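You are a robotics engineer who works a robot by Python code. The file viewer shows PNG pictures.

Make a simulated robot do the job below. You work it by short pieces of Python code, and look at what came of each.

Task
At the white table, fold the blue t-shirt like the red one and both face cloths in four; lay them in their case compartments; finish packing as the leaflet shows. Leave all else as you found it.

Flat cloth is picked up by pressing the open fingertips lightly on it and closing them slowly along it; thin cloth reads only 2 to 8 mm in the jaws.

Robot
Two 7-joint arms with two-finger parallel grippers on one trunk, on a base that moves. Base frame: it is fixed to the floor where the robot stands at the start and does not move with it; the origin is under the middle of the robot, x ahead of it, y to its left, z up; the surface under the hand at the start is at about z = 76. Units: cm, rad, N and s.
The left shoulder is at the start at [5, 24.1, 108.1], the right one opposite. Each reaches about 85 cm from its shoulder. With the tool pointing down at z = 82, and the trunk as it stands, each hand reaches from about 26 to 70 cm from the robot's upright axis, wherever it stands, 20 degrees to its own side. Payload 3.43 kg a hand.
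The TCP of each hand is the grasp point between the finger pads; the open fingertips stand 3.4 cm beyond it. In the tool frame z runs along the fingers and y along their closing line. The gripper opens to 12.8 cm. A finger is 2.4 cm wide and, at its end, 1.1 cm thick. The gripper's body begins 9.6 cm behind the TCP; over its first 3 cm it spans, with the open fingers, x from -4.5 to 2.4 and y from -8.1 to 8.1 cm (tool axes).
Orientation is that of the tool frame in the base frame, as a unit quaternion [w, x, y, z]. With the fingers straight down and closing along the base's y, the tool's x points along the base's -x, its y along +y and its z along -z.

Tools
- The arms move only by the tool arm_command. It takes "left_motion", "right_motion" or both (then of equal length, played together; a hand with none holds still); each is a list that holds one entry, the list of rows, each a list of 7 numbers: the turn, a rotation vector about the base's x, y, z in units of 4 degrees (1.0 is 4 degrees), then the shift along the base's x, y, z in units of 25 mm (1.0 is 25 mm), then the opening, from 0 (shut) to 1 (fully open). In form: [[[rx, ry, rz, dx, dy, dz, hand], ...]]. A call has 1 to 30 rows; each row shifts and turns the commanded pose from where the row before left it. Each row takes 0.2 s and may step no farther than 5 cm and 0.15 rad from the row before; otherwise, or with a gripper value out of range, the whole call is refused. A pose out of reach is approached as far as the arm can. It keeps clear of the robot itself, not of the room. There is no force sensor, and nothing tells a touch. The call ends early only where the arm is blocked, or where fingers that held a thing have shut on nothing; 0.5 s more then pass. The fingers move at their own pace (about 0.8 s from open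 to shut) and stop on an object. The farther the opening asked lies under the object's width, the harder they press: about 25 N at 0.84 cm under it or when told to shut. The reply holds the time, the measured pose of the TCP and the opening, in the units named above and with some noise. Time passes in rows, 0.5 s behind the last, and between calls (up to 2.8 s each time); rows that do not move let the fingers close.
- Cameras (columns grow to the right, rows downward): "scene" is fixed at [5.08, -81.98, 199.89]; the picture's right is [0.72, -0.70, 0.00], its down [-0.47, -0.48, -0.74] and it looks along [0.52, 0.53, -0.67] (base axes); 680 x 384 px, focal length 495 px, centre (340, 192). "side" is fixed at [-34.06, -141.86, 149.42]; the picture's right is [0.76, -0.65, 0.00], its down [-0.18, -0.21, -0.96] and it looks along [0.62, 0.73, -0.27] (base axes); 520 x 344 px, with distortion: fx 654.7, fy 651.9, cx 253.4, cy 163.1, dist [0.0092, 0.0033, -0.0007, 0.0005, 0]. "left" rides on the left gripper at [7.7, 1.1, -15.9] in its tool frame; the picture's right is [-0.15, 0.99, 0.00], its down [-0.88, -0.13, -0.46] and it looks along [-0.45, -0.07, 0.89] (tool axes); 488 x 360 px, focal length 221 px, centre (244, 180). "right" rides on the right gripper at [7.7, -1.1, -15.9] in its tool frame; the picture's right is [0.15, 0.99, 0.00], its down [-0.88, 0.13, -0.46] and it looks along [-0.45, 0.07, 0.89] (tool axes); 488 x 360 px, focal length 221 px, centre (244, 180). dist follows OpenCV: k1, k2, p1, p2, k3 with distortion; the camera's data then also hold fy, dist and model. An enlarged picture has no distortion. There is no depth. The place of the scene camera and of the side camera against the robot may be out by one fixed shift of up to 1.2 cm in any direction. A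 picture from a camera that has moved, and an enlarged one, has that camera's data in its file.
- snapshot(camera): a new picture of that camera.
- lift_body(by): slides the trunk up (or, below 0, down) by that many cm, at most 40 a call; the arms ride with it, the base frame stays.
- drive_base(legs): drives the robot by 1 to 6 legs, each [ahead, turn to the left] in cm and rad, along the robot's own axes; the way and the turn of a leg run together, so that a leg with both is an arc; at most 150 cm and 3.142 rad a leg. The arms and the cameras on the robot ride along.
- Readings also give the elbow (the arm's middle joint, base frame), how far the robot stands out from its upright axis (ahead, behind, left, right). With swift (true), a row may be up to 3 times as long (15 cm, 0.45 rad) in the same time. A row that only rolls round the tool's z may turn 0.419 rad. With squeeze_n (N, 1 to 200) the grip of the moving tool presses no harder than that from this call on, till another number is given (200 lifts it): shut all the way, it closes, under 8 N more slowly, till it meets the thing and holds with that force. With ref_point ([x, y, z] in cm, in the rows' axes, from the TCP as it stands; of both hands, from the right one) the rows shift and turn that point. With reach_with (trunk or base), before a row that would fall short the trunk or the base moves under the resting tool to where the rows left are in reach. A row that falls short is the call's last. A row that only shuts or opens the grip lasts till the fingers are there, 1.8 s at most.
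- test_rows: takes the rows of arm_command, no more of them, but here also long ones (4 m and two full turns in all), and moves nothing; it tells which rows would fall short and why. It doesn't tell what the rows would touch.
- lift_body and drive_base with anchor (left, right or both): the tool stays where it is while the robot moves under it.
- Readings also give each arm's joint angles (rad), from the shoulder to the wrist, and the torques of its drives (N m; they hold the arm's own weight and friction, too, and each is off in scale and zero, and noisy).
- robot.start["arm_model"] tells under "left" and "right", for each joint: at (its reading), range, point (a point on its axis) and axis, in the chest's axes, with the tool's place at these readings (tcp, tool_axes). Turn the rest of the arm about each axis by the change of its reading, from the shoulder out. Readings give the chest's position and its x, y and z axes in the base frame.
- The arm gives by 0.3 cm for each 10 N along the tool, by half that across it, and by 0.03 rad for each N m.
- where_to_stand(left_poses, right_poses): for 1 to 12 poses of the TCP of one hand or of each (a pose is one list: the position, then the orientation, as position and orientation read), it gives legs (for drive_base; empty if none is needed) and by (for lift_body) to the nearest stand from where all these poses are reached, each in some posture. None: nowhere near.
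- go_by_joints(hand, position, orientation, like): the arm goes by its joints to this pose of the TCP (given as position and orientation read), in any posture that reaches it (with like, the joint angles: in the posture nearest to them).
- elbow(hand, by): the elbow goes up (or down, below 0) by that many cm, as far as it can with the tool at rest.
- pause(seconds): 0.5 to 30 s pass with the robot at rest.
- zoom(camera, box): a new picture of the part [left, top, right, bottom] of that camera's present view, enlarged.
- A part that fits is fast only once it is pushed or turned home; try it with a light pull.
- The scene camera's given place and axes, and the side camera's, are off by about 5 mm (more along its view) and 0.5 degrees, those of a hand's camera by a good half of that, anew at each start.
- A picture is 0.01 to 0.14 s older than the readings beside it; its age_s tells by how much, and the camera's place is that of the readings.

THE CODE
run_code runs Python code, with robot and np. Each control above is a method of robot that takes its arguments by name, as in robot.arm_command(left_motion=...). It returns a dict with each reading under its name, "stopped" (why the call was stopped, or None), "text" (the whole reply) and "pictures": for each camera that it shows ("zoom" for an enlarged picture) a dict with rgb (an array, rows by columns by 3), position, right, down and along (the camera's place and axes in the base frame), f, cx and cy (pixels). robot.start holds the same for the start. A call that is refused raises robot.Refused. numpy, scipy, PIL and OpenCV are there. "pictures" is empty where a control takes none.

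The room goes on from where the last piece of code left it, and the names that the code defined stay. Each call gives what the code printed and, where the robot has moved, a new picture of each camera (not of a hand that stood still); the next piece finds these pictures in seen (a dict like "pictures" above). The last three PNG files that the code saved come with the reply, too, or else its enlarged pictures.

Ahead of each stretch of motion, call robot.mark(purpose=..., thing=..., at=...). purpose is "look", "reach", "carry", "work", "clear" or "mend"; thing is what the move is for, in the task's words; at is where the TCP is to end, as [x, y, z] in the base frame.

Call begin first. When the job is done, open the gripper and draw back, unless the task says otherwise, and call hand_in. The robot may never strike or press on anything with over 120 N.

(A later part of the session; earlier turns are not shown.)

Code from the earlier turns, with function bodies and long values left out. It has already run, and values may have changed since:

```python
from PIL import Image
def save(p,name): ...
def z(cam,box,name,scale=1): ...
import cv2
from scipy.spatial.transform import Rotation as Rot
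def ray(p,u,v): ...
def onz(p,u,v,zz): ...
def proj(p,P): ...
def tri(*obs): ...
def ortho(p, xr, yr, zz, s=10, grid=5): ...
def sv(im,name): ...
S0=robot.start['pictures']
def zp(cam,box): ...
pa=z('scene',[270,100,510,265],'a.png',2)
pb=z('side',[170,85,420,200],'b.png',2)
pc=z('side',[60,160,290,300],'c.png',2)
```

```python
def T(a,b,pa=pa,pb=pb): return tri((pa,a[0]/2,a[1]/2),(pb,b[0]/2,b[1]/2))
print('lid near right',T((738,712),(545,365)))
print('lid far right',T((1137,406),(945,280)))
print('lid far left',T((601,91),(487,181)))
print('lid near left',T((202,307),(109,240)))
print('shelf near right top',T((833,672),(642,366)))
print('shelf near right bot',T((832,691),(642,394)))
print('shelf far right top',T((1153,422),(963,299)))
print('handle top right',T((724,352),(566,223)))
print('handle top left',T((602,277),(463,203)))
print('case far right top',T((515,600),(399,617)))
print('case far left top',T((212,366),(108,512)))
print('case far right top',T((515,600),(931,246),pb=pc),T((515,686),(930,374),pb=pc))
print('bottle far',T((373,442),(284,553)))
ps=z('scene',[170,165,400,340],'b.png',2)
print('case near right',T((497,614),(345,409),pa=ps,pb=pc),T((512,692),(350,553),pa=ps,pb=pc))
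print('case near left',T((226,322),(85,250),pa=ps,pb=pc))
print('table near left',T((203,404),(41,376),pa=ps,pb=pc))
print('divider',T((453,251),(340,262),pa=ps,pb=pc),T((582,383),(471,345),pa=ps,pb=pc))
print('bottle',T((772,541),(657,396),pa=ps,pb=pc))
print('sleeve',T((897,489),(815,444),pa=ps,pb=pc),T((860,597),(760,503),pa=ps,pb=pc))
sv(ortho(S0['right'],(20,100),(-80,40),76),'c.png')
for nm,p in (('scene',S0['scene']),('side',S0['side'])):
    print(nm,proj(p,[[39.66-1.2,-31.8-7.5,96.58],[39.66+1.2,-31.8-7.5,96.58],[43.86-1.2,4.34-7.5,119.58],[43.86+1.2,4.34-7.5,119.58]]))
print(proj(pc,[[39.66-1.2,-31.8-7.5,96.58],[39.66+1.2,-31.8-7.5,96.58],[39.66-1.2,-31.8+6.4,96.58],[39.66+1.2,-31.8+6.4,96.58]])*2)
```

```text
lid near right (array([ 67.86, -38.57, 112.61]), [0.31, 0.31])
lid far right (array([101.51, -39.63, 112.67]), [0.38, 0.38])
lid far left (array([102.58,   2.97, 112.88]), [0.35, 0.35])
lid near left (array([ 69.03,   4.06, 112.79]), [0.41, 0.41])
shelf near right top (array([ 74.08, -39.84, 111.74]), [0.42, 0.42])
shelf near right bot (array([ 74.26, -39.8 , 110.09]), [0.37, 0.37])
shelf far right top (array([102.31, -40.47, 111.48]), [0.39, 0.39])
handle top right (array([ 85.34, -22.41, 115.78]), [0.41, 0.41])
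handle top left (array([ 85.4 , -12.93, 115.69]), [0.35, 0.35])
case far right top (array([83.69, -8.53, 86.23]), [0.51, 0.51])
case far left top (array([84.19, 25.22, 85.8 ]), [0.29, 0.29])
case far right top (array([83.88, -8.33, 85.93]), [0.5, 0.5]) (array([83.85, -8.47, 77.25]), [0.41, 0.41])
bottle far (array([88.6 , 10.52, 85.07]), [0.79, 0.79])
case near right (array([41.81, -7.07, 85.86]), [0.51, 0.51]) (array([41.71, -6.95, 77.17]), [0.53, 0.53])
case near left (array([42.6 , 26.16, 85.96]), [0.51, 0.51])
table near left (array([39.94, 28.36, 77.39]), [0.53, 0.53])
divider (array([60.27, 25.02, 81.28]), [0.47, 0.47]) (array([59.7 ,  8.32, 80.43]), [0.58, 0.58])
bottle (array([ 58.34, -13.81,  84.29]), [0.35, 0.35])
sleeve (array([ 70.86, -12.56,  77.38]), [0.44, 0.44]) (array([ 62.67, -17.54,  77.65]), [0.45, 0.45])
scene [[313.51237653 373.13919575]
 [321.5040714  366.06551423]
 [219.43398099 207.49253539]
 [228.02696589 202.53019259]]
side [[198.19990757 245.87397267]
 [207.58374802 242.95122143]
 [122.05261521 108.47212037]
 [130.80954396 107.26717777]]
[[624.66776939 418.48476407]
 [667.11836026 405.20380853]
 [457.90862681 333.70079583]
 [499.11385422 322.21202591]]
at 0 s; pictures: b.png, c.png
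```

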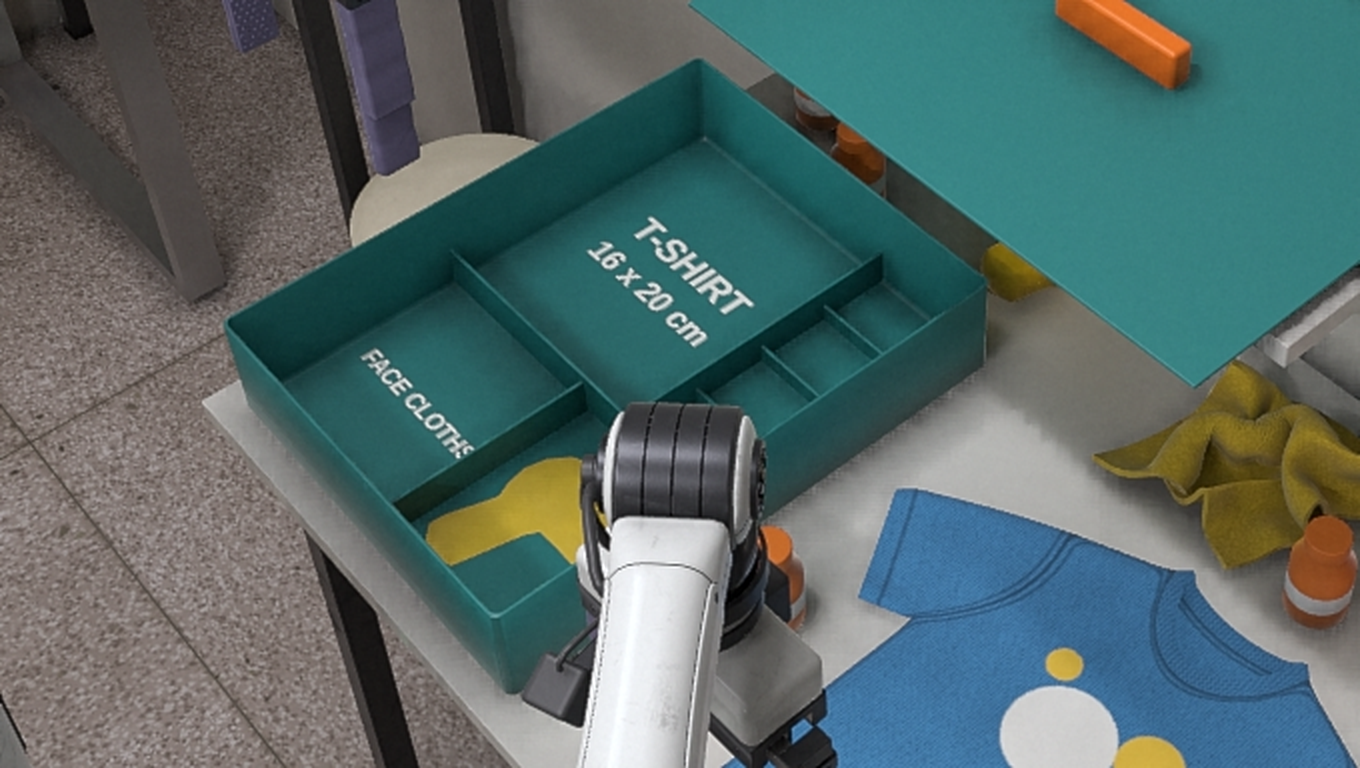

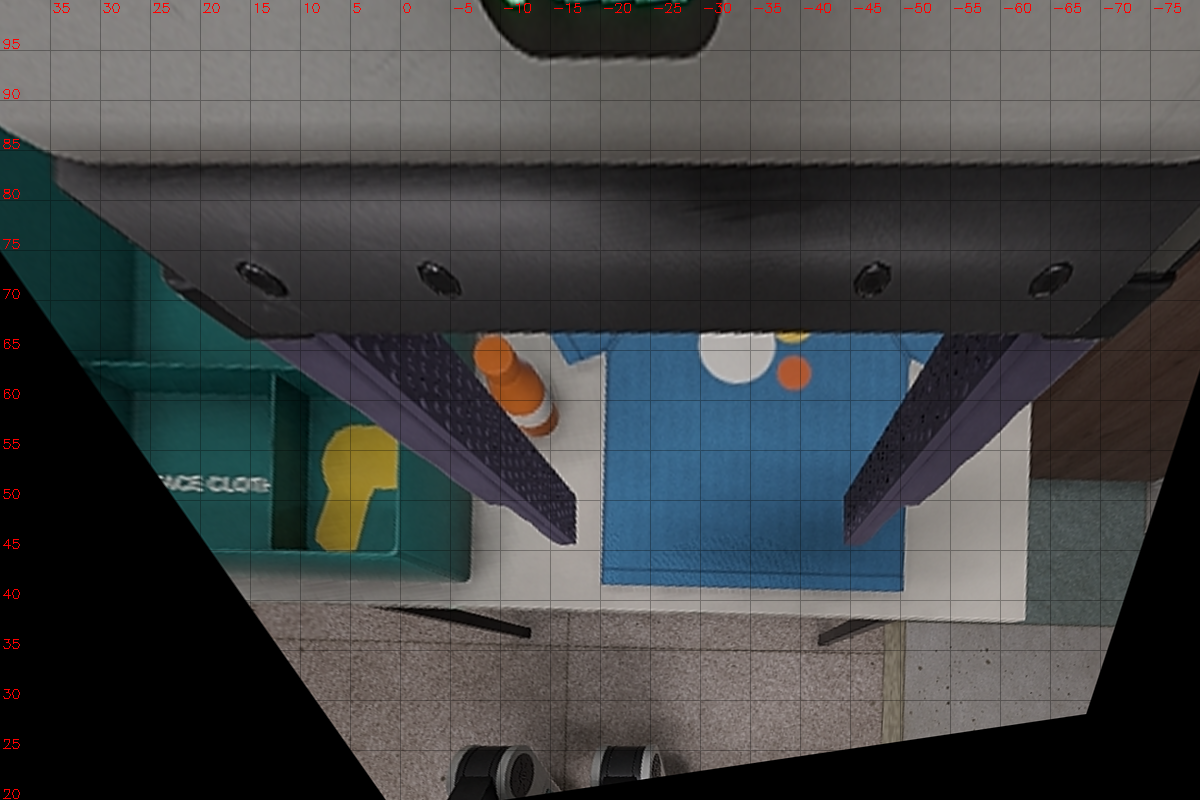

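```python
pd=z('scene',[370,235,530,350],'a.png',2)
pe=z('side',[285,215,455,305],'b.png',2)
pf=z('side',[0,0,260,344],'c.png',2)
for (u,v) in [(27,280),(25,145),(33,30)]:
    o,d=ray(S0['side'],u,v); t=-(o[:2]@d[:2])/(d[:2]@d[:2]); print((o+t*d).round(1))
```

```text
[14.9 -5.4 83.8]
[ 17.1  -6.5 115.3]
[ 20.4  -8.3 139.5]
at 0 s; pictures: a.png, b.png, c.png
```

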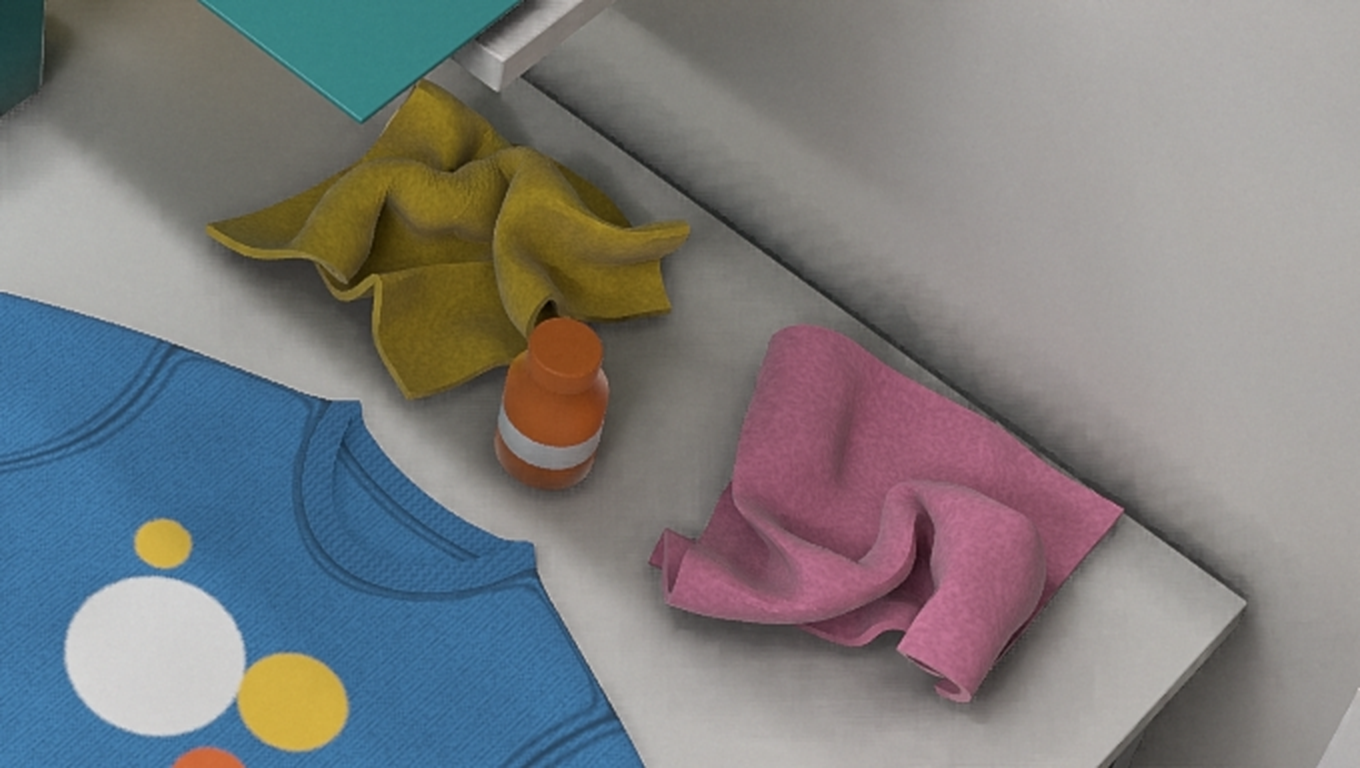

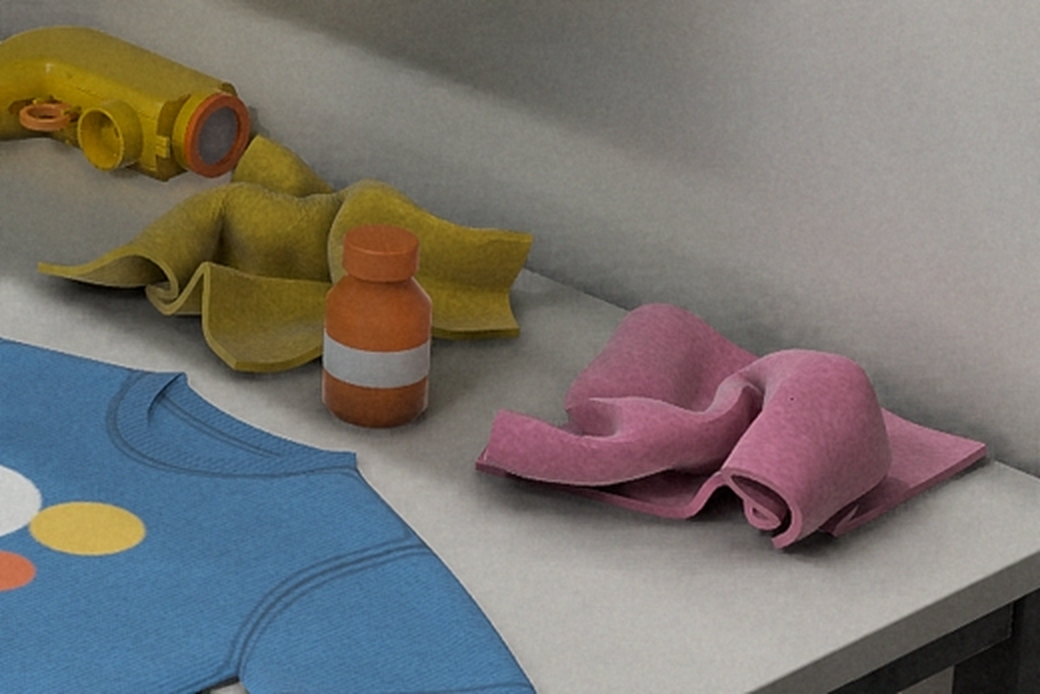

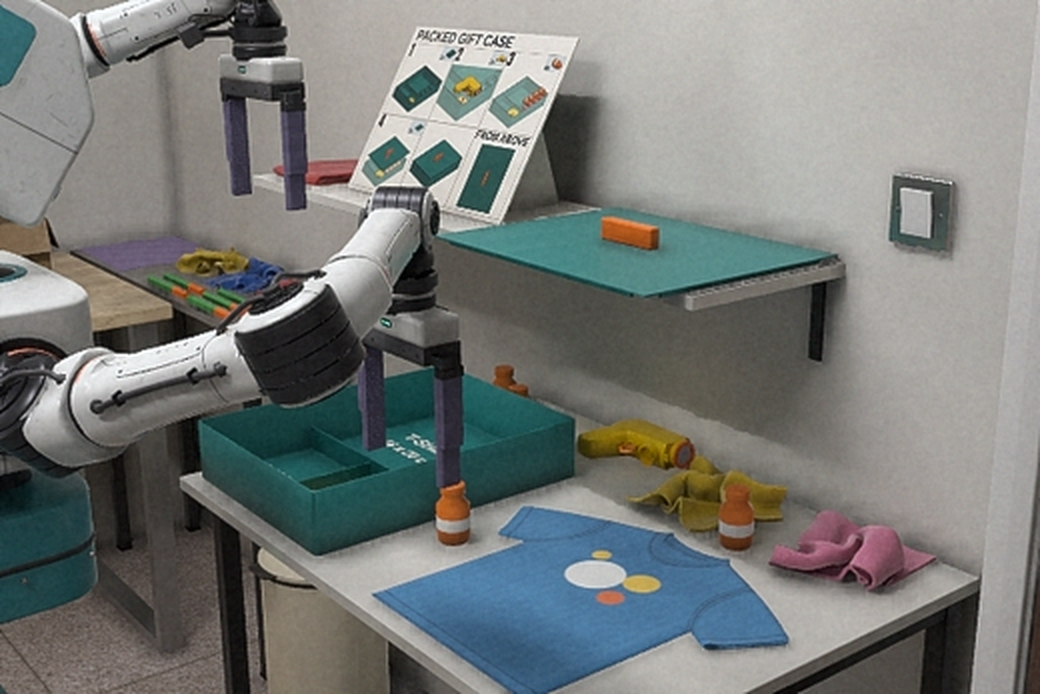

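```python
p1=z('side',[150,190,230,260],'a.png',2)
p2=z('scene',[290,320,350,380],'b.png',2)
p3=z('scene',[190,150,250,215],'c.png',2)
def tipcorners(tcp,gap):
    out=[]
    for sy in (-1,1):
        for yy in (gap/2,gap/2+1.1):
            for sx in (-1,1): out.append([tcp[0]+sx*1.2,tcp[1]+sy*yy,tcp[2]-3.4])
    return np.array(out)
for p,n,tcp in ((p1,'a.png',robot.start['right_position']),(p2,'b.png',robot.start['right_position']),(p3,'c.png',robot.start['left_position'])):
    im=np.array(Image.open(n))
    for q in proj(p,tipcorners(tcp,12.8))*2: cv2.circle(im,(int(q[0]),int(q[1])),3,(255,0,0),-1)
    print((proj(p,tipcorners(tcp,12.8))*2).round(0).tolist())
    sv(im,n)
```

```text
[[570.0, 538.0], [662.0, 509.0], [600.0, 553.0], [693.0, 524.0], [237.0, 368.0], [327.0, 343.0], [210.0, 355.0], [300.0, 330.0]]
[[555.0, 637.0], [657.0, 548.0], [597.0, 680.0], [699.0, 590.0], [92.0, 170.0], [193.0, 90.0], [55.0, 132.0], [156.0, 53.0]]
[[642.0, 651.0], [743.0, 593.0], [673.0, 679.0], [775.0, 621.0], [296.0, 348.0], [395.0, 296.0], [268.0, 323.0], [367.0, 272.0]]
at 0 s; pictures: a.png, b.png, c.png
```

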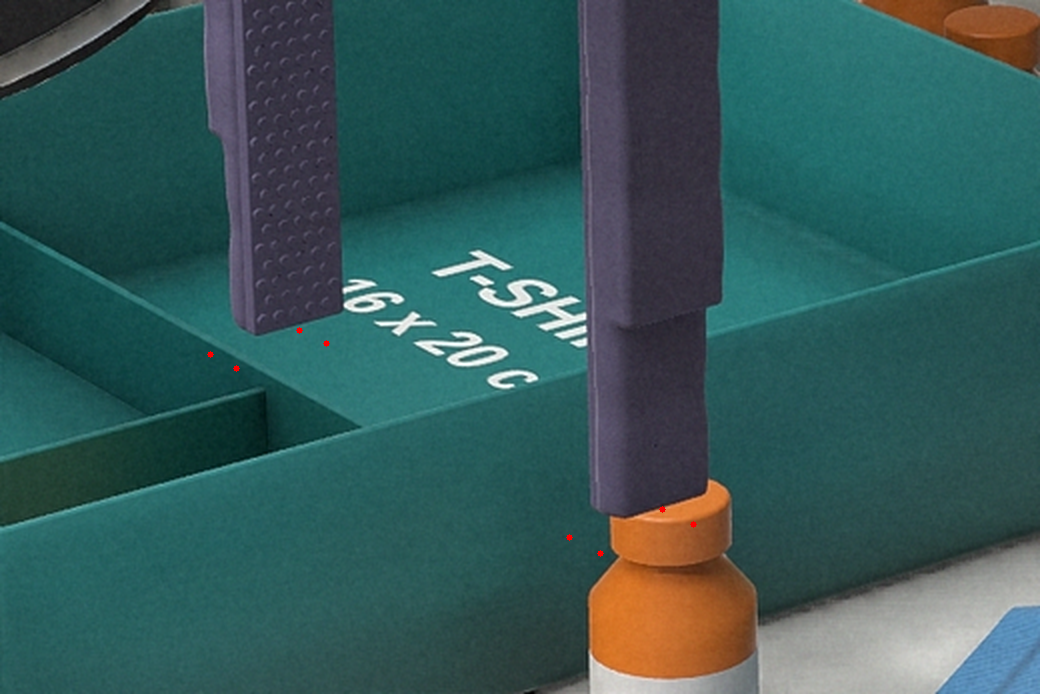

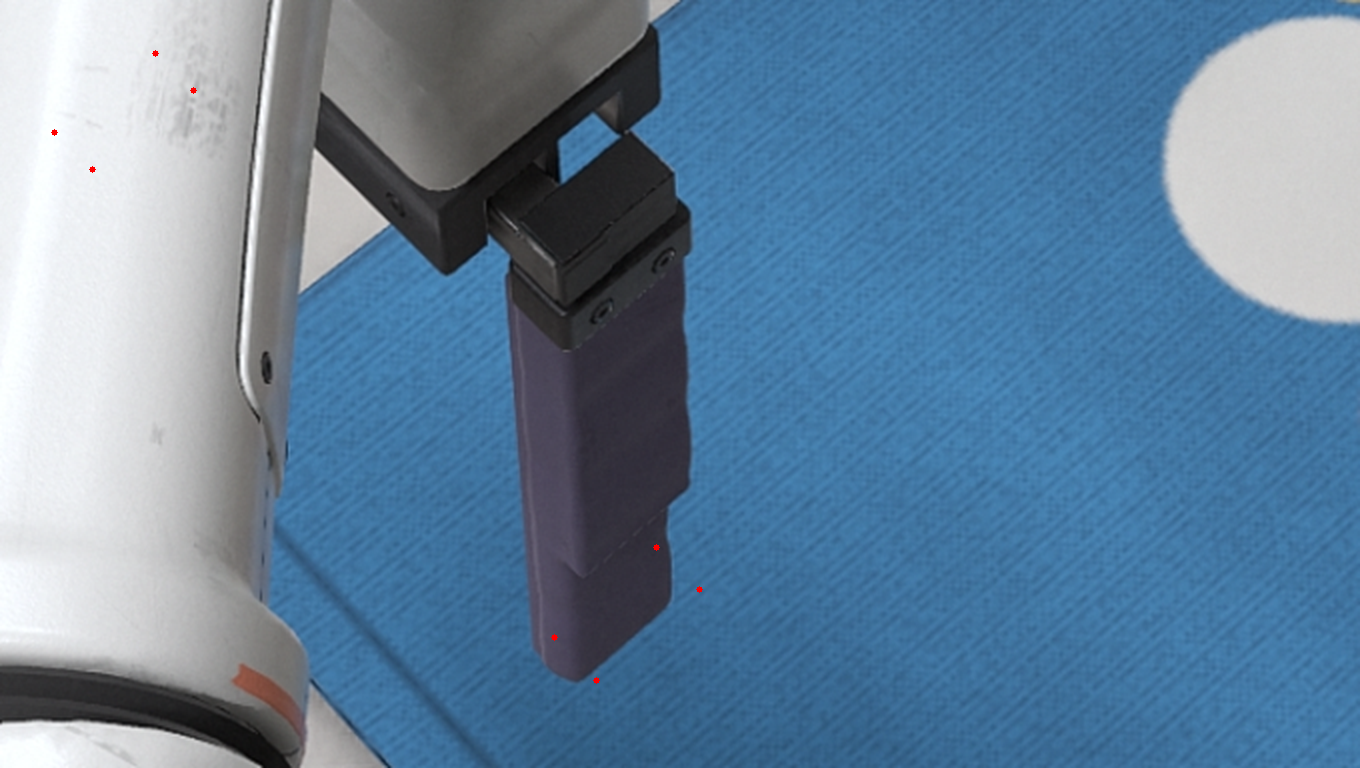

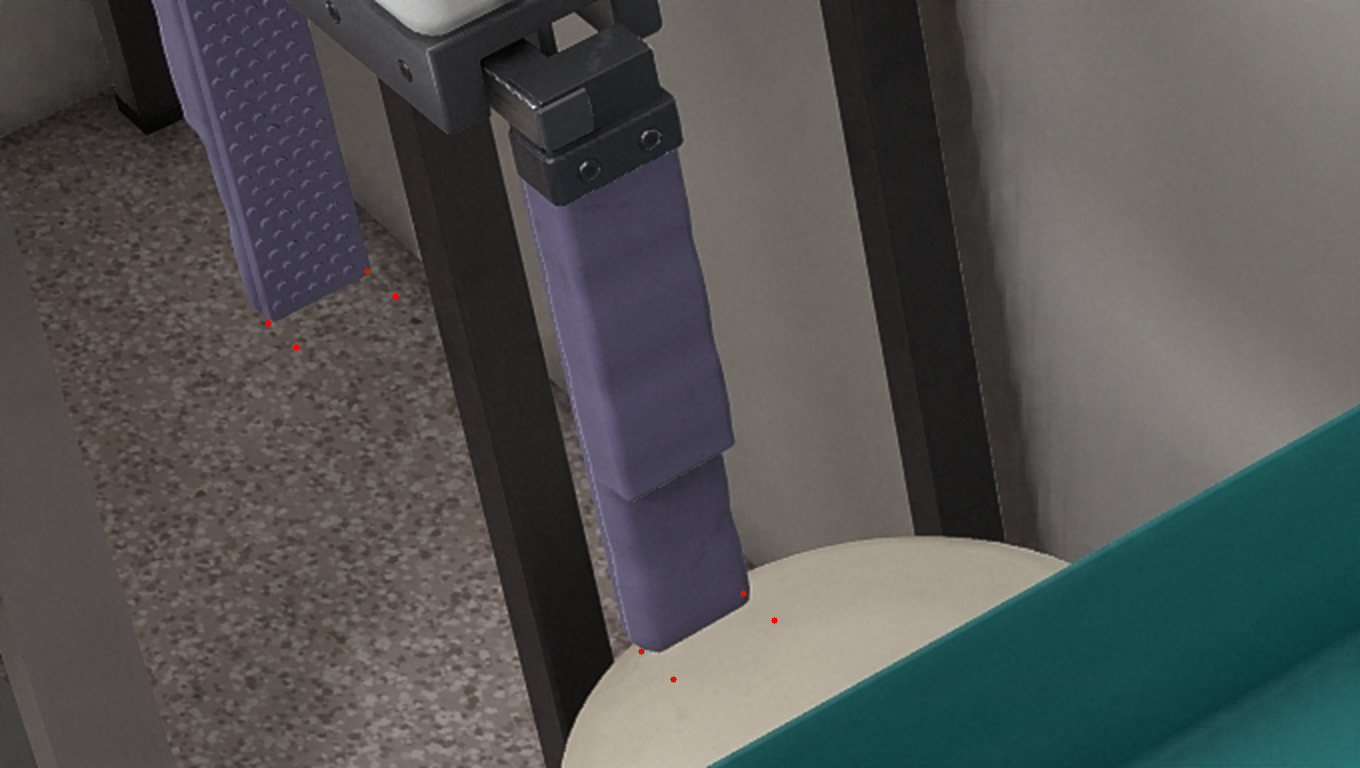

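```python
def blob(p,test,near=None):
    im=p['rgb'].astype(np.uint8); hsv=cv2.cvtColor(im,cv2.COLOR_RGB2HSV).astype(int)
    m=test(hsv[...,0],hsv[...,1],hsv[...,2]).astype(np.uint8)
    m=cv2.morphologyEx(m,cv2.MORPH_OPEN,np.ones((3,3),np.uint8))
    n,l,st,c=cv2.connectedComponentsWithStats(m)
    idx=[i for i in range(1,n) if st[i,4]>30]
    i=min(idx,key=lambda i:np.linalg.norm(c[i]-near))
    return c[i]+0.5,st[i,4]
def zat(cam,P,half,base=None):
    p=(base or S0)[cam]; c=proj(p,P); return zp(cam,[c[0]-half,c[1]-half*0.6,c[0]+half,c[1]+half*0.6])
orange=lambda h,s,v:((h<14)|(h>170))&(s>110)
Od=[62.3,-39,76.3]
obs={}
for cam,half in (('scene',55),('side',45),('left',40),('right',40)):
    p=zat(cam,Od,half); c,a=blob(p,orange,proj(p,Od)); obs[cam]=(p,c[0],c[1]); print(cam,c,a,onz(p,*c,76.3).round(2))
print(tri(obs['left'],obs['right']),tri(obs['scene'],obs['right'],obs['left']))
q1=z('right',[50,60,400,260],'a.png',2)
q2=z('left',[190,70,350,250],'b.png',2)
q3=z('left',[20,85,220,235],'c.png',2)
```

```text
Traceback (most recent call last):
  File "code10", line 16, in <module>
    p=zat(cam,Od,half); c,a=blob(p,orange,proj(p,Od)); obs[cam]=(p,c[0],c[1]); print(cam,c,a,onz(p,*c,76.3).round(2))
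  File "code10", line 11, in zat
    p=(base or S0)[cam]; c=proj(p,P); return zp(cam,[c[0]-half,c[1]-half*0.6,c[0]+half,c[1]+half*0.6])
                                             ~~^^^^^^^^^^^^^^^^^^^^^^^^^^^^^^^^^^^^^^^^^^^^^^^^^^^^^^^
  File "code6", line 2, in zp
    def zp(cam,box): return robot.zoom(camera=cam,box=[float(b) for b in box])['pictures']['zoom']
                            ~~~~~~~~~~^^^^^^^^^^^^^^^^^^^^^^^^^^^^^^^^^^^^^^^^
Refused: 384.50787105143564 is not a number from 0 to 384
at 0 s; pictures: none, as the robot has not moved
```

```python
SZ={'scene':(680,384),'side':(520,344),'left':(488,360),'right':(488,360)}
def zp(cam,box):
    W,H=SZ[cam]; b=[min(max(float(box[0]),0),W-2),min(max(float(box[1]),0),H-2),max(min(float(box[2]),W),2),max(min(float(box[3]),H),2)]
    return robot.zoom(camera=cam,box=b)['pictures']['zoom']
obs={}
for cam,half in (('scene',55),('side',45),('left',40),('right',40)):
    p=zat(cam,Od,half); c,a=blob(p,orange,proj(p,Od)); obs[cam]=(p,c[0],c[1]); print(cam,c,a,onz(p,*c,76.3).round(2))
print(tri(obs['left'],obs['right']),tri(obs['scene'],obs['right'],obs['left']))
q1=z('right',[50,60,400,260],'a.png',2)
q2=z('left',[190,70,350,250],'b.png',2)
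q3=z('left',[20,85,220,235],'c.png',2)
```

```text
scene [335.7908207  199.73277095] 3497 [ 61.93 -39.08  76.3 ]
side [274.31677302 157.31221513] 2194 [ 63.7  -38.37  76.3 ]
left [251.35799701 178.84230194] 2676 [ 62.29 -38.61  76.3 ]
right [234.99799427 183.2104107 ] 5235 [ 62.49 -39.31  76.3 ]
(array([ 62.79, -39.31,  75.58]), [0.22, 0.22]) (array([ 62.36, -39.05,  76.03]), [0.3, 0.38, 0.22])
at 0 s; pictures: a.png, b.png, c.png
```

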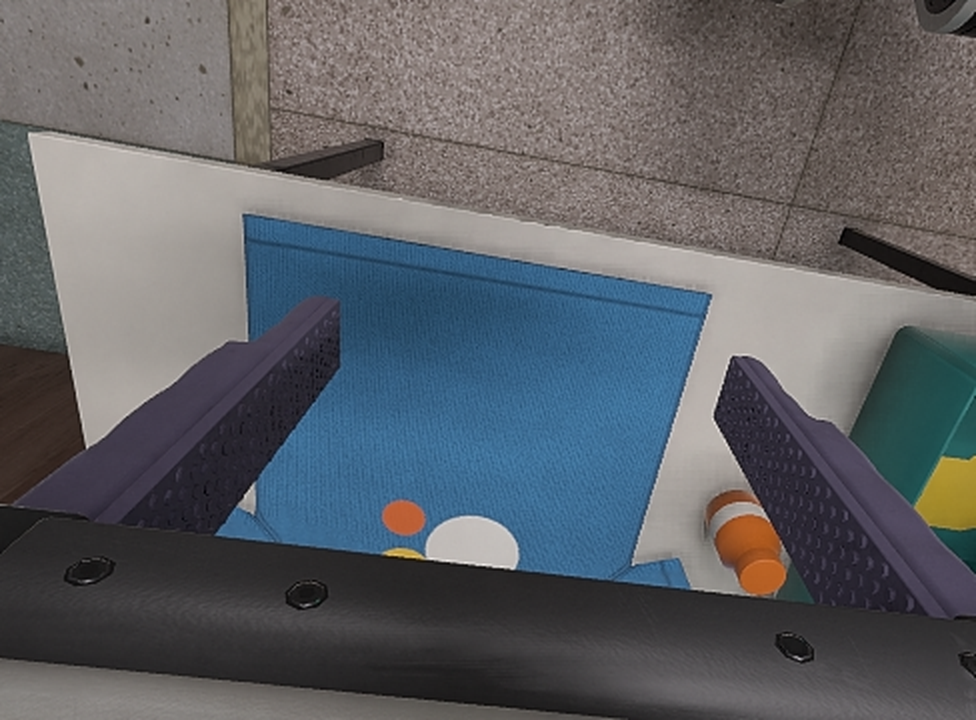

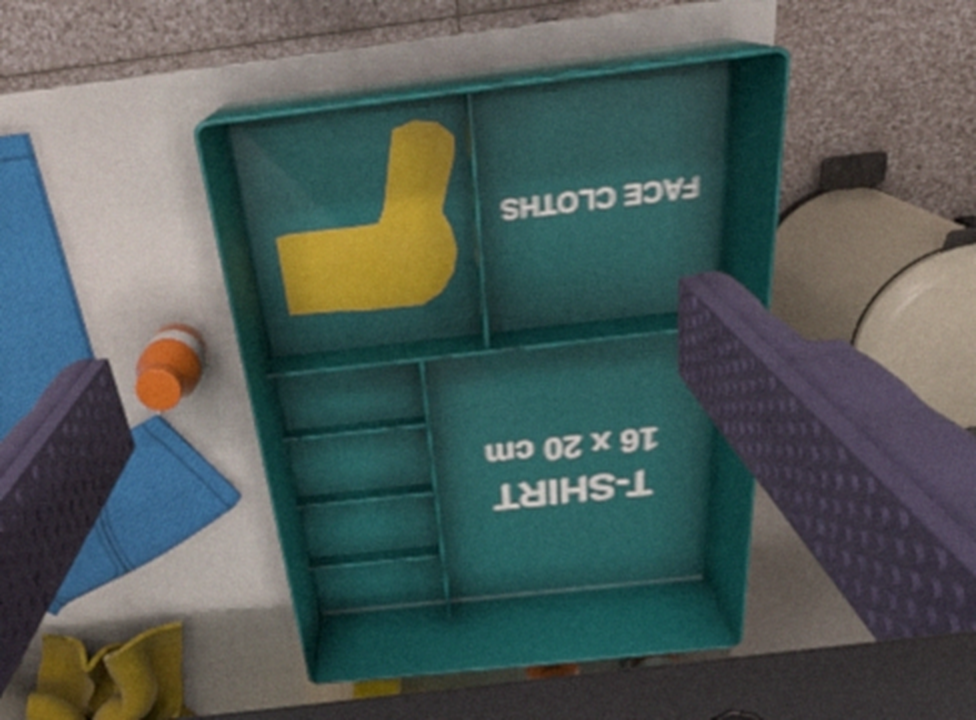

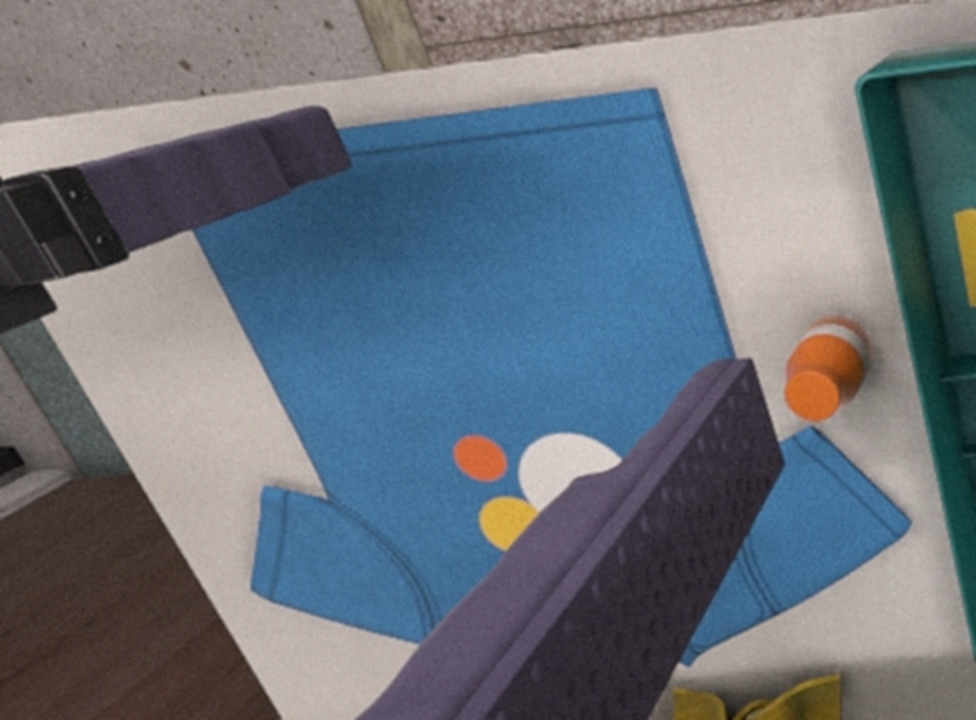

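```python
from scipy.optimize import least_squares
CAL={c:np.zeros(6) for c in SZ}   # rotvec (cam axes), shift (cam axes)
def fix(p,cam,cal=None):
    c=(cal or CAL)[cam]; A=np.stack([p['right'],p['down'],p['along']],1)
    A2=A@Rot.from_rotvec(c[:3]).as_matrix()
    q=dict(p); q['right'],q['down'],q['along']=A2.T; q['position']=np.array(p['position'])+A@c[3:]; q['cam']=cam
    return q
tr=tipcorners(robot.start['right_position'],12.8); tl=tipcorners(robot.start['left_position'],12.8)
known=[('side',p1,(617,519),tr[2]),('side',p1,(710,492),tr[3]),('side',p1,(255,336),tr[4]),('side',p1,(344,312),tr[5]),
('scene',p2,(578,684),tr[2]),('scene',p2,(676,598),tr[3]),('scene',p3,(654,655),tl[2]),('scene',p3,(753,598),tl[3]),('scene',p3,(273,323),tl[4]),('scene',p3,(372,271),tl[5]),
('right',q1,(340,298),tr[0]),('right',q1,(341,346),tr[1]),('right',q1,(731,356),tr[4]),('right',q1,(714,412),tr[5]),
('left',q2,(678,281),tl[4]),('left',q2,(677,372),tl[5]),('left',q2,(108,360),tl[0]),('left',q2,(135,447),tl[1])]
feat={
'dot':[(c,o[0],(o[1]*2,o[2]*2)) for c,o in obs.items()],
'caseNR':[('scene',ps,(497,614)),('side',pc,(345,409)),('left',q2,(197,126))],
'caseNL':[('scene',ps,(226,322)),('side',pc,(85,250)),('left',q2,(787,49))],
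'caseFR':[('scene',pa,(515,600)),('side',pc,(931,246)),('left',q2,(310,682))],
'caseFL':[('scene',pa,(212,366)),('side',pb,(108,512)),('left',q2,(741,646))],
'cap1':[('scene',ps,(772,541)),('side',pc,(657,394)),('left',q2,(158,389)),('right',q1,(762,577))],
'hemL':[('side',pc,(474,640)),('left',q3,(657,88)),('right',q1,(712,294))],
'slvL1':[('scene',ps,(897,489)),('side',pc,(815,444)),('left',q3,(911,523))],
'slvL2':[('scene',ps,(860,597)),('side',pc,(760,503)),('left',q3,(814,427)),('right',q1,(679,558))],
'tabNL':[('scene',ps,(203,404)),('side',pc,(41,376)),('left',q2,(775,-1))],
'lidNR':[('scene',pa,(738,712)),('side',pb,(545,365))],'lidFR':[('scene',pa,(1137,406)),('side',pb,(945,280))],
'lidFL':[('scene',pa,(601,91)),('side',pb,(487,181))],'lidNL':[('scene',pa,(202,307)),('side',pb,(109,240))],
'shelfNR':[('scene',pa,(833,672)),('side',pb,(642,366))],'shelfNRb':[('scene',pa,(832,691)),('side',pb,(642,394))],
'tabFR':[('scene',pd,(1247,602)),('side',pe,(1075,490))],
'pinkFR':[('scene',pd,(1124,511)),('side',pe,(986,444))],'yelNL':[('scene',pd,(209,226)),('side',pe,(38,265))],
'cap2':[('scene',pd,(566,346)),('side',pe,(381,238))],
'div1':[('scene',ps,(582,383)),('side',pc,(471,345)),('left',q2,(487,342))],
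}
del feat['tabFR']
names=list(feat); cams=list(SZ)
X0=np.concatenate([np.zeros(24)]+[tri(*[(p,u[0]/2,u[1]/2) for c,p,u in feat[n]])[0] for n in names])
def res(X):
    cal={c:X[6*i:6*i+6] for i,c in enumerate(cams)}; r=[]
    for c in cams:
        s=1 if c in('scene','side') else 0.55
        r+=list(cal[c][:3]/(0.007*s))+list(cal[c][3:]/(0.7 if s==1 else 0.25))
    def e(c,p,u,P,sig):
        q=fix(p,c,cal); d=np.linalg.norm(P-q['position']); return list((proj(q,P)-np.array(u)/2)/q['f']*d/sig)
    for c,p,u,P in known: r+=e(c,p,u,P,0.1)
    for i,n in enumerate(names):
        for c,p,u in feat[n]: r+=e(c,p,u,X[24+3*i:27+3*i],0.12)
    return np.array(r)
sol=least_squares(res,X0,loss='soft_l1')
for i,c in enumerate(cams): CAL[c]=sol.x[6*i:6*i+6]; print(c,np.degrees(CAL[c][:3]).round(2),CAL[c][3:].round(2))
for i,n in enumerate(names): print(n,sol.x[24+3*i:27+3*i].round(2))
print(np.sqrt(np.mean(sol.fun**2)),np.abs(sol.fun).max())
```

```text
scene [ 0.11  0.05 -0.31] [0.04 0.53 1.08]
side [-0.19 -0.18 -0.07] [-0.01  0.27  0.41]
left [-0.2  -0.28 -0.22] [-0.16 -0.2   0.44]
right [0.04 0.09 0.01] [0.15 0.07 0.13]
dot [ 62.43 -39.08  76.24]
caseNR [41.96 -6.69 84.84]
caseNL [42.67 26.64 84.81]
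caseFR [84.12 -7.79 84.9 ]
caseFL [85.31 25.95 84.39]
cap1 [ 58.32 -13.66  83.55]
hemL [ 41.6  -19.93  76.09]
slvL1 [ 71.3  -11.93  76.24]
slvL2 [ 63.3  -16.67  76.24]
tabNL [40.3  29.22 75.95]
lidNR [ 68.13 -38.09 111.76]
lidFR [101.94 -38.96 111.77]
lidFL [102.98   3.82 111.81]
lidNL [ 69.22   4.64 111.77]
shelfNR [ 74.38 -39.32 110.89]
shelfNRb [ 74.58 -39.28 109.23]
pinkFR [100.34 -58.04  76.75]
yelNL [ 83.04 -19.94  77.02]
cap2 [ 85.05 -38.37  83.69]
div1 [59.9   8.98 79.23]
1.2496390971048394 12.097265836889855
at 0 s; pictures: none, as the robot has not moved
```

```python
AM=robot.start['arm_model']
ST=dict(robot.start)
def upd(r):
    global ST
    for k,v in r.items():
        if k not in('pictures',): ST[k]=v
    return r
def Rq(q): return Rot.from_quat([q[1],q[2],q[3],q[0]]).as_matrix()
def qR(R):
    x,y,z_,w=Rot.from_matrix(R).as_quat(); return [float(w),float(x),float(y),float(z_)]
def chest(): return np.array(ST['chest position'],float),np.array(ST['chest axes'],float).T
def rodr(a,t):
    K=np.array([[0,-a[2],a[1]],[a[2],0,-a[0]],[-a[1],a[0],0]]); return np.eye(3)+np.sin(t)*K+(1-np.cos(t))*K@K
_AM={h:(np.array(AM[h]['at']),np.array(AM[h]['point']),np.array(AM[h]['axis'])/np.linalg.norm(AM[h]['axis'],axis=1)[:,None],np.array(AM[h]['tcp']),np.array(AM[h]['tool_axes']).T,np.array(AM[h]['range'])) for h in('left','right')}
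def fk(h,q,ch=None):
    at,pt,ax,tcp,TA,rg=_AM[h]; c,C=ch or chest()
    R=C.copy(); t=c.copy(); P=[];A=[]
    for i in range(7):
        P.append(R@pt[i]+t); A.append(R@ax[i])
        Ri=rodr(ax[i],q[i]-at[i]); t=t+R@(pt[i]-Ri@pt[i]); R=R@Ri
    return R@tcp+t,R@TA,np.array(P),np.array(A)
def ik(h,p,R,q0,ch=None,it=60,mid=0.0):
    q=np.array(q0,float); rg=_AM[h][5]
    for k in range(it):
        x,Rx,P,A=fk(h,q,ch)
        e=np.r_[p-x,30*Rot.from_matrix(R@Rx.T).as_rotvec()]
        if np.linalg.norm(e)<0.02: break
        J=np.vstack([np.cross(A,x-P).T,30*A.T])
        w=np.ones(7)
        for _ in range(3):
            Jw=J*w; dq=w*(Jw.T@np.linalg.solve(Jw@Jw.T+1.0*np.eye(6),e))
            bad=((q+dq<rg[:,0]+.02)&(dq<0))|((q+dq>rg[:,1]-.02)&(dq>0))
            if not (bad&(w>0.01)).any(): break
            w[bad]=0.001
        m=np.abs(dq).max(); dq*=min(1,0.3/max(m,1e-9))
        q=np.clip(q+dq,rg[:,0]+.02,rg[:,1]-.02)
    return q,np.linalg.norm(e)
def Rz(a): return Rot.from_euler('z',a,degrees=True).as_matrix()
RD=np.diag([-1.,1,-1])
def ori(roll=0,tilt=0,az=0):
    """roll: azimuth (deg) to which the tool's x (camera side) points before tilting; tilt: fingers lean toward azimuth az"""
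    R=Rz(roll-180)@RD
    a=np.radians(az); axis=np.array([np.sin(a),-np.cos(a),0])
    return rodr(axis,np.radians(tilt))@R
print(ori(0,45,0).round(2))
for h in('left','right'):
    x,Rx,P,A=fk(h,ST[h+'_joint angles']); print(x.round(2),P.round(1).tolist())
    print(np.linalg.norm(P[3]-P[1]),np.linalg.norm(P[5]-P[3]))
print(robot.start['text'])
r=robot.where_to_stand(left_poses=[[42.5,-23,79.3]+qR(ori(-90)),[76,-26,78.5]+qR(ori(0,45,0)),[58,-26,120]+qR(ori(0,45,0))],right_poses=[[42.5,-47,79.3]+qR(ori(90)),[76,-52,78.5]+qR(ori(0,45,0)),[58,-52,120]+qR(ori(0,45,0))])
print(r['text'])
```

```text
[[ 0.71  0.    0.71]
 [ 0.   -1.    0.  ]
 [ 0.71  0.   -0.71]]
[ 43.84   4.32 122.98] [[5.0, 17.7, 108.1], [5.0, 24.1, 108.1], [9.6, 23.4, 116.1], [21.5, 20.1, 134.1], [28.6, 15.7, 139.3], [43.8, 4.3, 146.6], [43.8, 4.3, 141.1]]
31.06447804884894 30.061452197036537
[ 39.64 -31.8   99.92] [[5.0, -17.7, 108.1], [5.0, -24.1, 108.1], [8.0, -32.3, 111.2], [16.8, -50.7, 118.9], [24.9, -45.6, 120.9], [39.7, -31.7, 123.5], [39.7, -31.8, 118.0]]
31.059950144956638 30.068846239952453
time_s: 0.0
left_position: [43.86, 4.34, 122.98]
left_orientation: [0.0, 0.0, 1.0, -0.001]
left_finger_gap: 12.8
left_joint angles: [2.62, -0.082, -2.325, 0.757, -0.344, 1.937, -2.501]
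left_joint torques: [10.54, 3.79, 1.51, -4.88, -0.07, -0.11, -0.1]
left_elbow: [21.5, 20.1, 134.1]
right_position: [39.66, -31.8, 99.98]
right_orientation: [0.0, 0.001, 1.0, 0.0]
right_finger_gap: 12.8
right_joint angles: [2.368, 1.087, -2.039, 1.901, -1.161, 1.702, -2.386]
right_joint torques: [9.29, -4.79, 4.08, -2.21, 0.01, 0.11, -0.12]
right_elbow: [16.8, -50.7, 118.9]
trunk travel left (down, up): [-25.2, 14.9]
robot x, y, heading: [0.08, 0.41, 0.002]
stands out: [49.0, 28.0, 30.0, 58.0]
chest position: [-0.0, -0.0, 108.07]
chest axes: [[1.0, 0.0, 0.0], [0.0, 1.0, 0.0], [0.0, 0.0, 1.0]]
legs: [[0.0, -0.983], [27.04, 0.0], [0.0, 0.983]]
by: 0.0
at 0 s; pictures: scene, side
```

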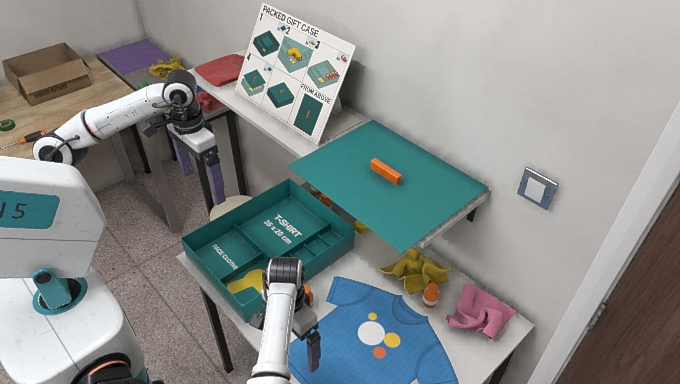

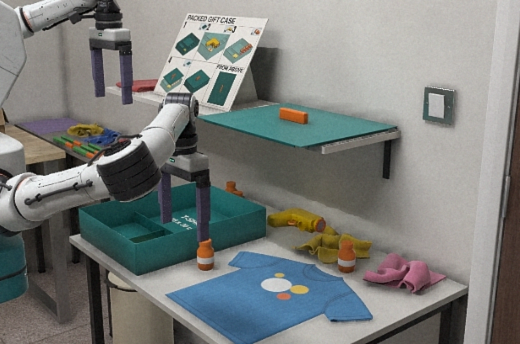

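```python
def snap(cam): return fix(robot.snapshot(camera=cam)['pictures'][cam],cam)
def Z(cam,box): return fix(zp(cam,box),cam)
sv(ortho(snap('left'),(-40,110),(-150,80),0,s=4,grid=20),'a.png')
sv(ortho(snap('right'),(-40,110),(-150,80),0,s=4,grid=20),'b.png')
p=Z('scene',[0,140,300,384]); save(p,'c.png')
```

```text
at 0 s; pictures: a.png, b.png, c.png
```

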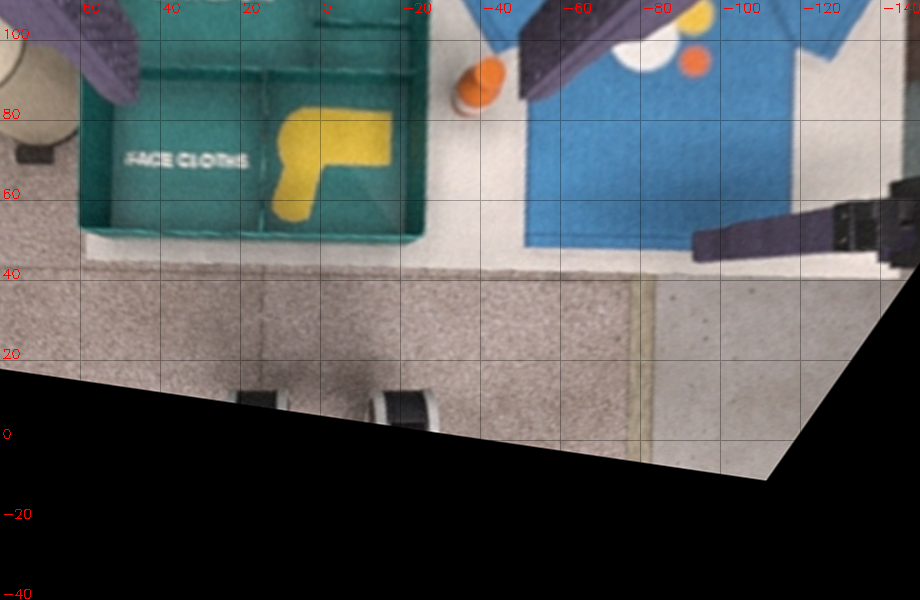

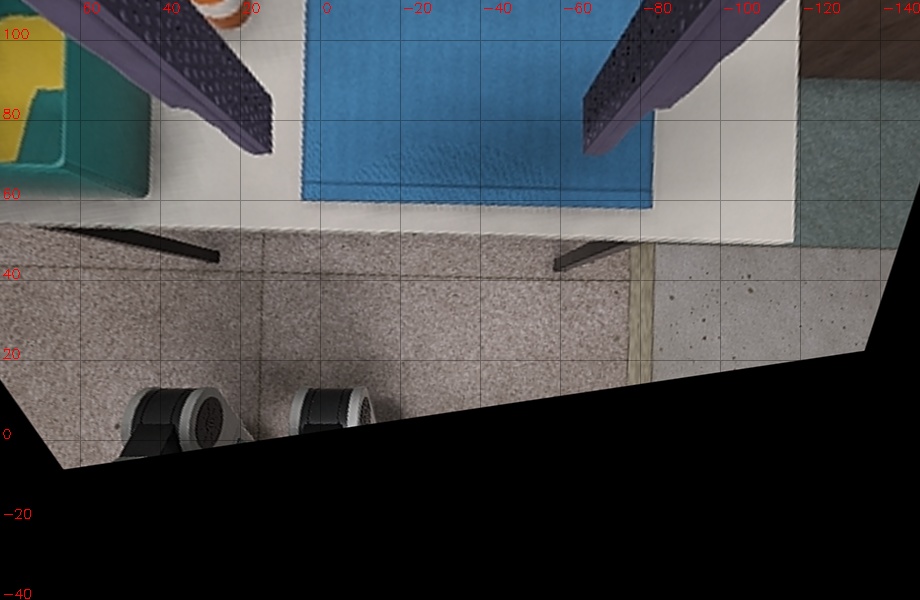

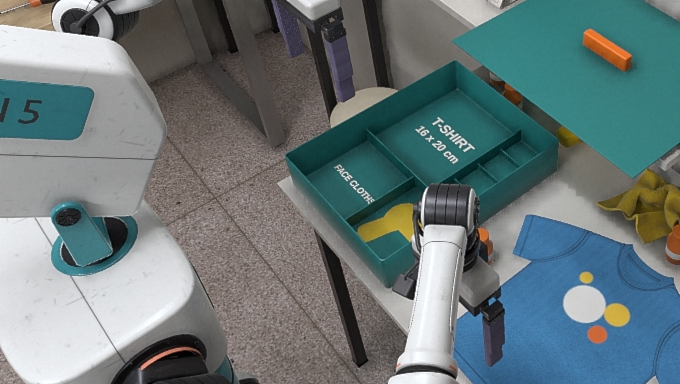

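```python
robot.mark(purpose='reach',thing='blue t-shirt',at=[47.9,-31.7,123.0])
a=float(np.arctan2(-36.5,4.5)); d=float(np.hypot(36.5,4.5))
r=upd(robot.drive_base(legs=[[0,a],[d,0],[0,-a]])); print(r['text'])
```

```text
time_s: 9.7
left_position: [48.61, -32.41, 122.99]
left_orientation: [0.0, 0.005, 1.0, 0.0]
left_finger_gap: 12.8
left_joint angles: [2.62, -0.08, -2.321, 0.759, -0.347, 1.937, -2.498]
left_joint torques: [10.3, 3.25, 1.55, -4.93, -0.06, -0.08, -0.08]
left_elbow: [26.5, -16.3, 134.1]
right_position: [43.96, -68.5, 99.96]
right_orientation: [0.0, 0.007, 1.0, 0.0]
right_finger_gap: 12.8
right_joint angles: [2.367, 1.089, -2.035, 1.902, -1.161, 1.703, -2.384]
right_joint torques: [9.49, -4.62, 4.3, -2.0, 0.03, 0.12, -0.14]
right_elbow: [20.9, -87.2, 118.8]
trunk travel left (down, up): [-25.2, 14.9]
robot x, y, heading: [4.49, -36.54, -0.015]
stands out: [49.0, 28.0, 30.0, 58.0]
chest position: [4.72, -36.22, 108.07]
chest axes: [[0.9999, -0.0121, 0.0], [0.0121, 0.9999, 0.0001], [0.0, -0.0001, 1.0]]
at 10 s; pictures: scene, right, left, side
```

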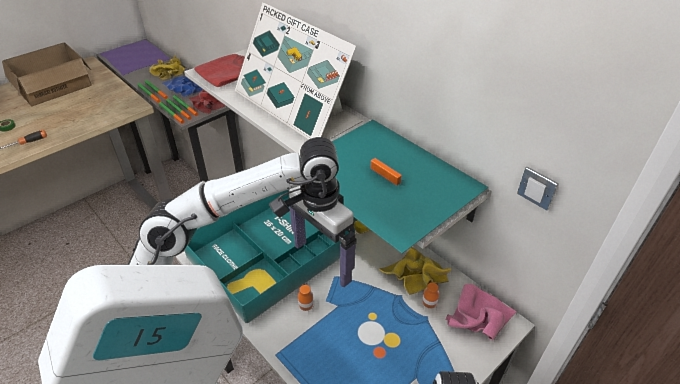

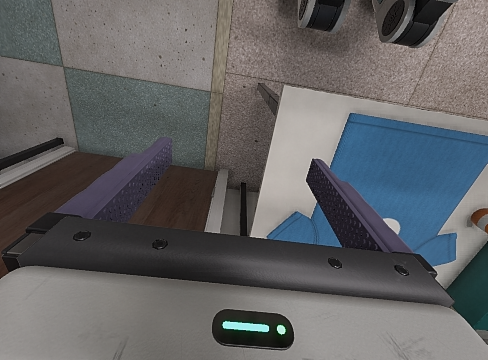

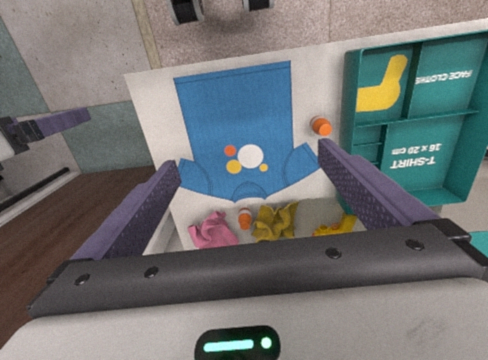

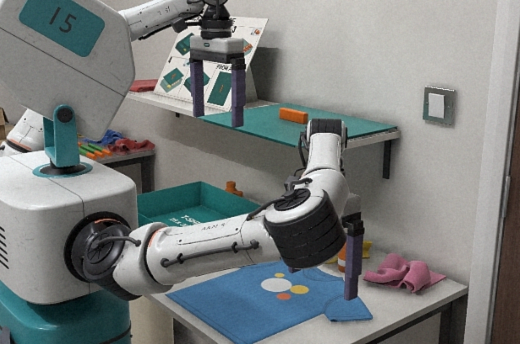

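```python
TZ=75.9
def zworld(cam,xr,yr,zz,base=None):
    p=base or snap(cam)
    uv=proj(p,[[x,y,zz] for x in xr for y in yr])
    return Z(cam,[uv[:,0].min(),uv[:,1].min(),uv[:,0].max(),uv[:,1].max()])
def top(cam,xr=(34,104),yr=(-68,-3),zz=TZ+0.3,s=12,name=None,grid=5):
    p=zworld(cam,xr,yr,zz); im=ortho(p,xr,yr,zz,s=s,grid=grid)
    if name: sv(im,name)
    return im
top('left',name='a.png'); top('scene',name='b.png')
for cam in('left','right','scene'):
    p0=snap(cam); c=proj(p0,Od); p=Z(cam,[c[0]-40,c[1]-25,c[0]+40,c[1]+25])
    try:
        c,a=blob(p,orange,proj(p,Od)); print(cam,onz(p,*c,76.24).round(2))
    except Exception as e: print(cam,e)
p=Z('left',[300,170,400,260]); save(p,'c.png')
```

```text
left [ 62.35 -39.17  76.24]
right min() iterable argument is empty
scene [ 62.31 -39.15  76.24]
at 10 s; pictures: a.png, b.png, c.png
```

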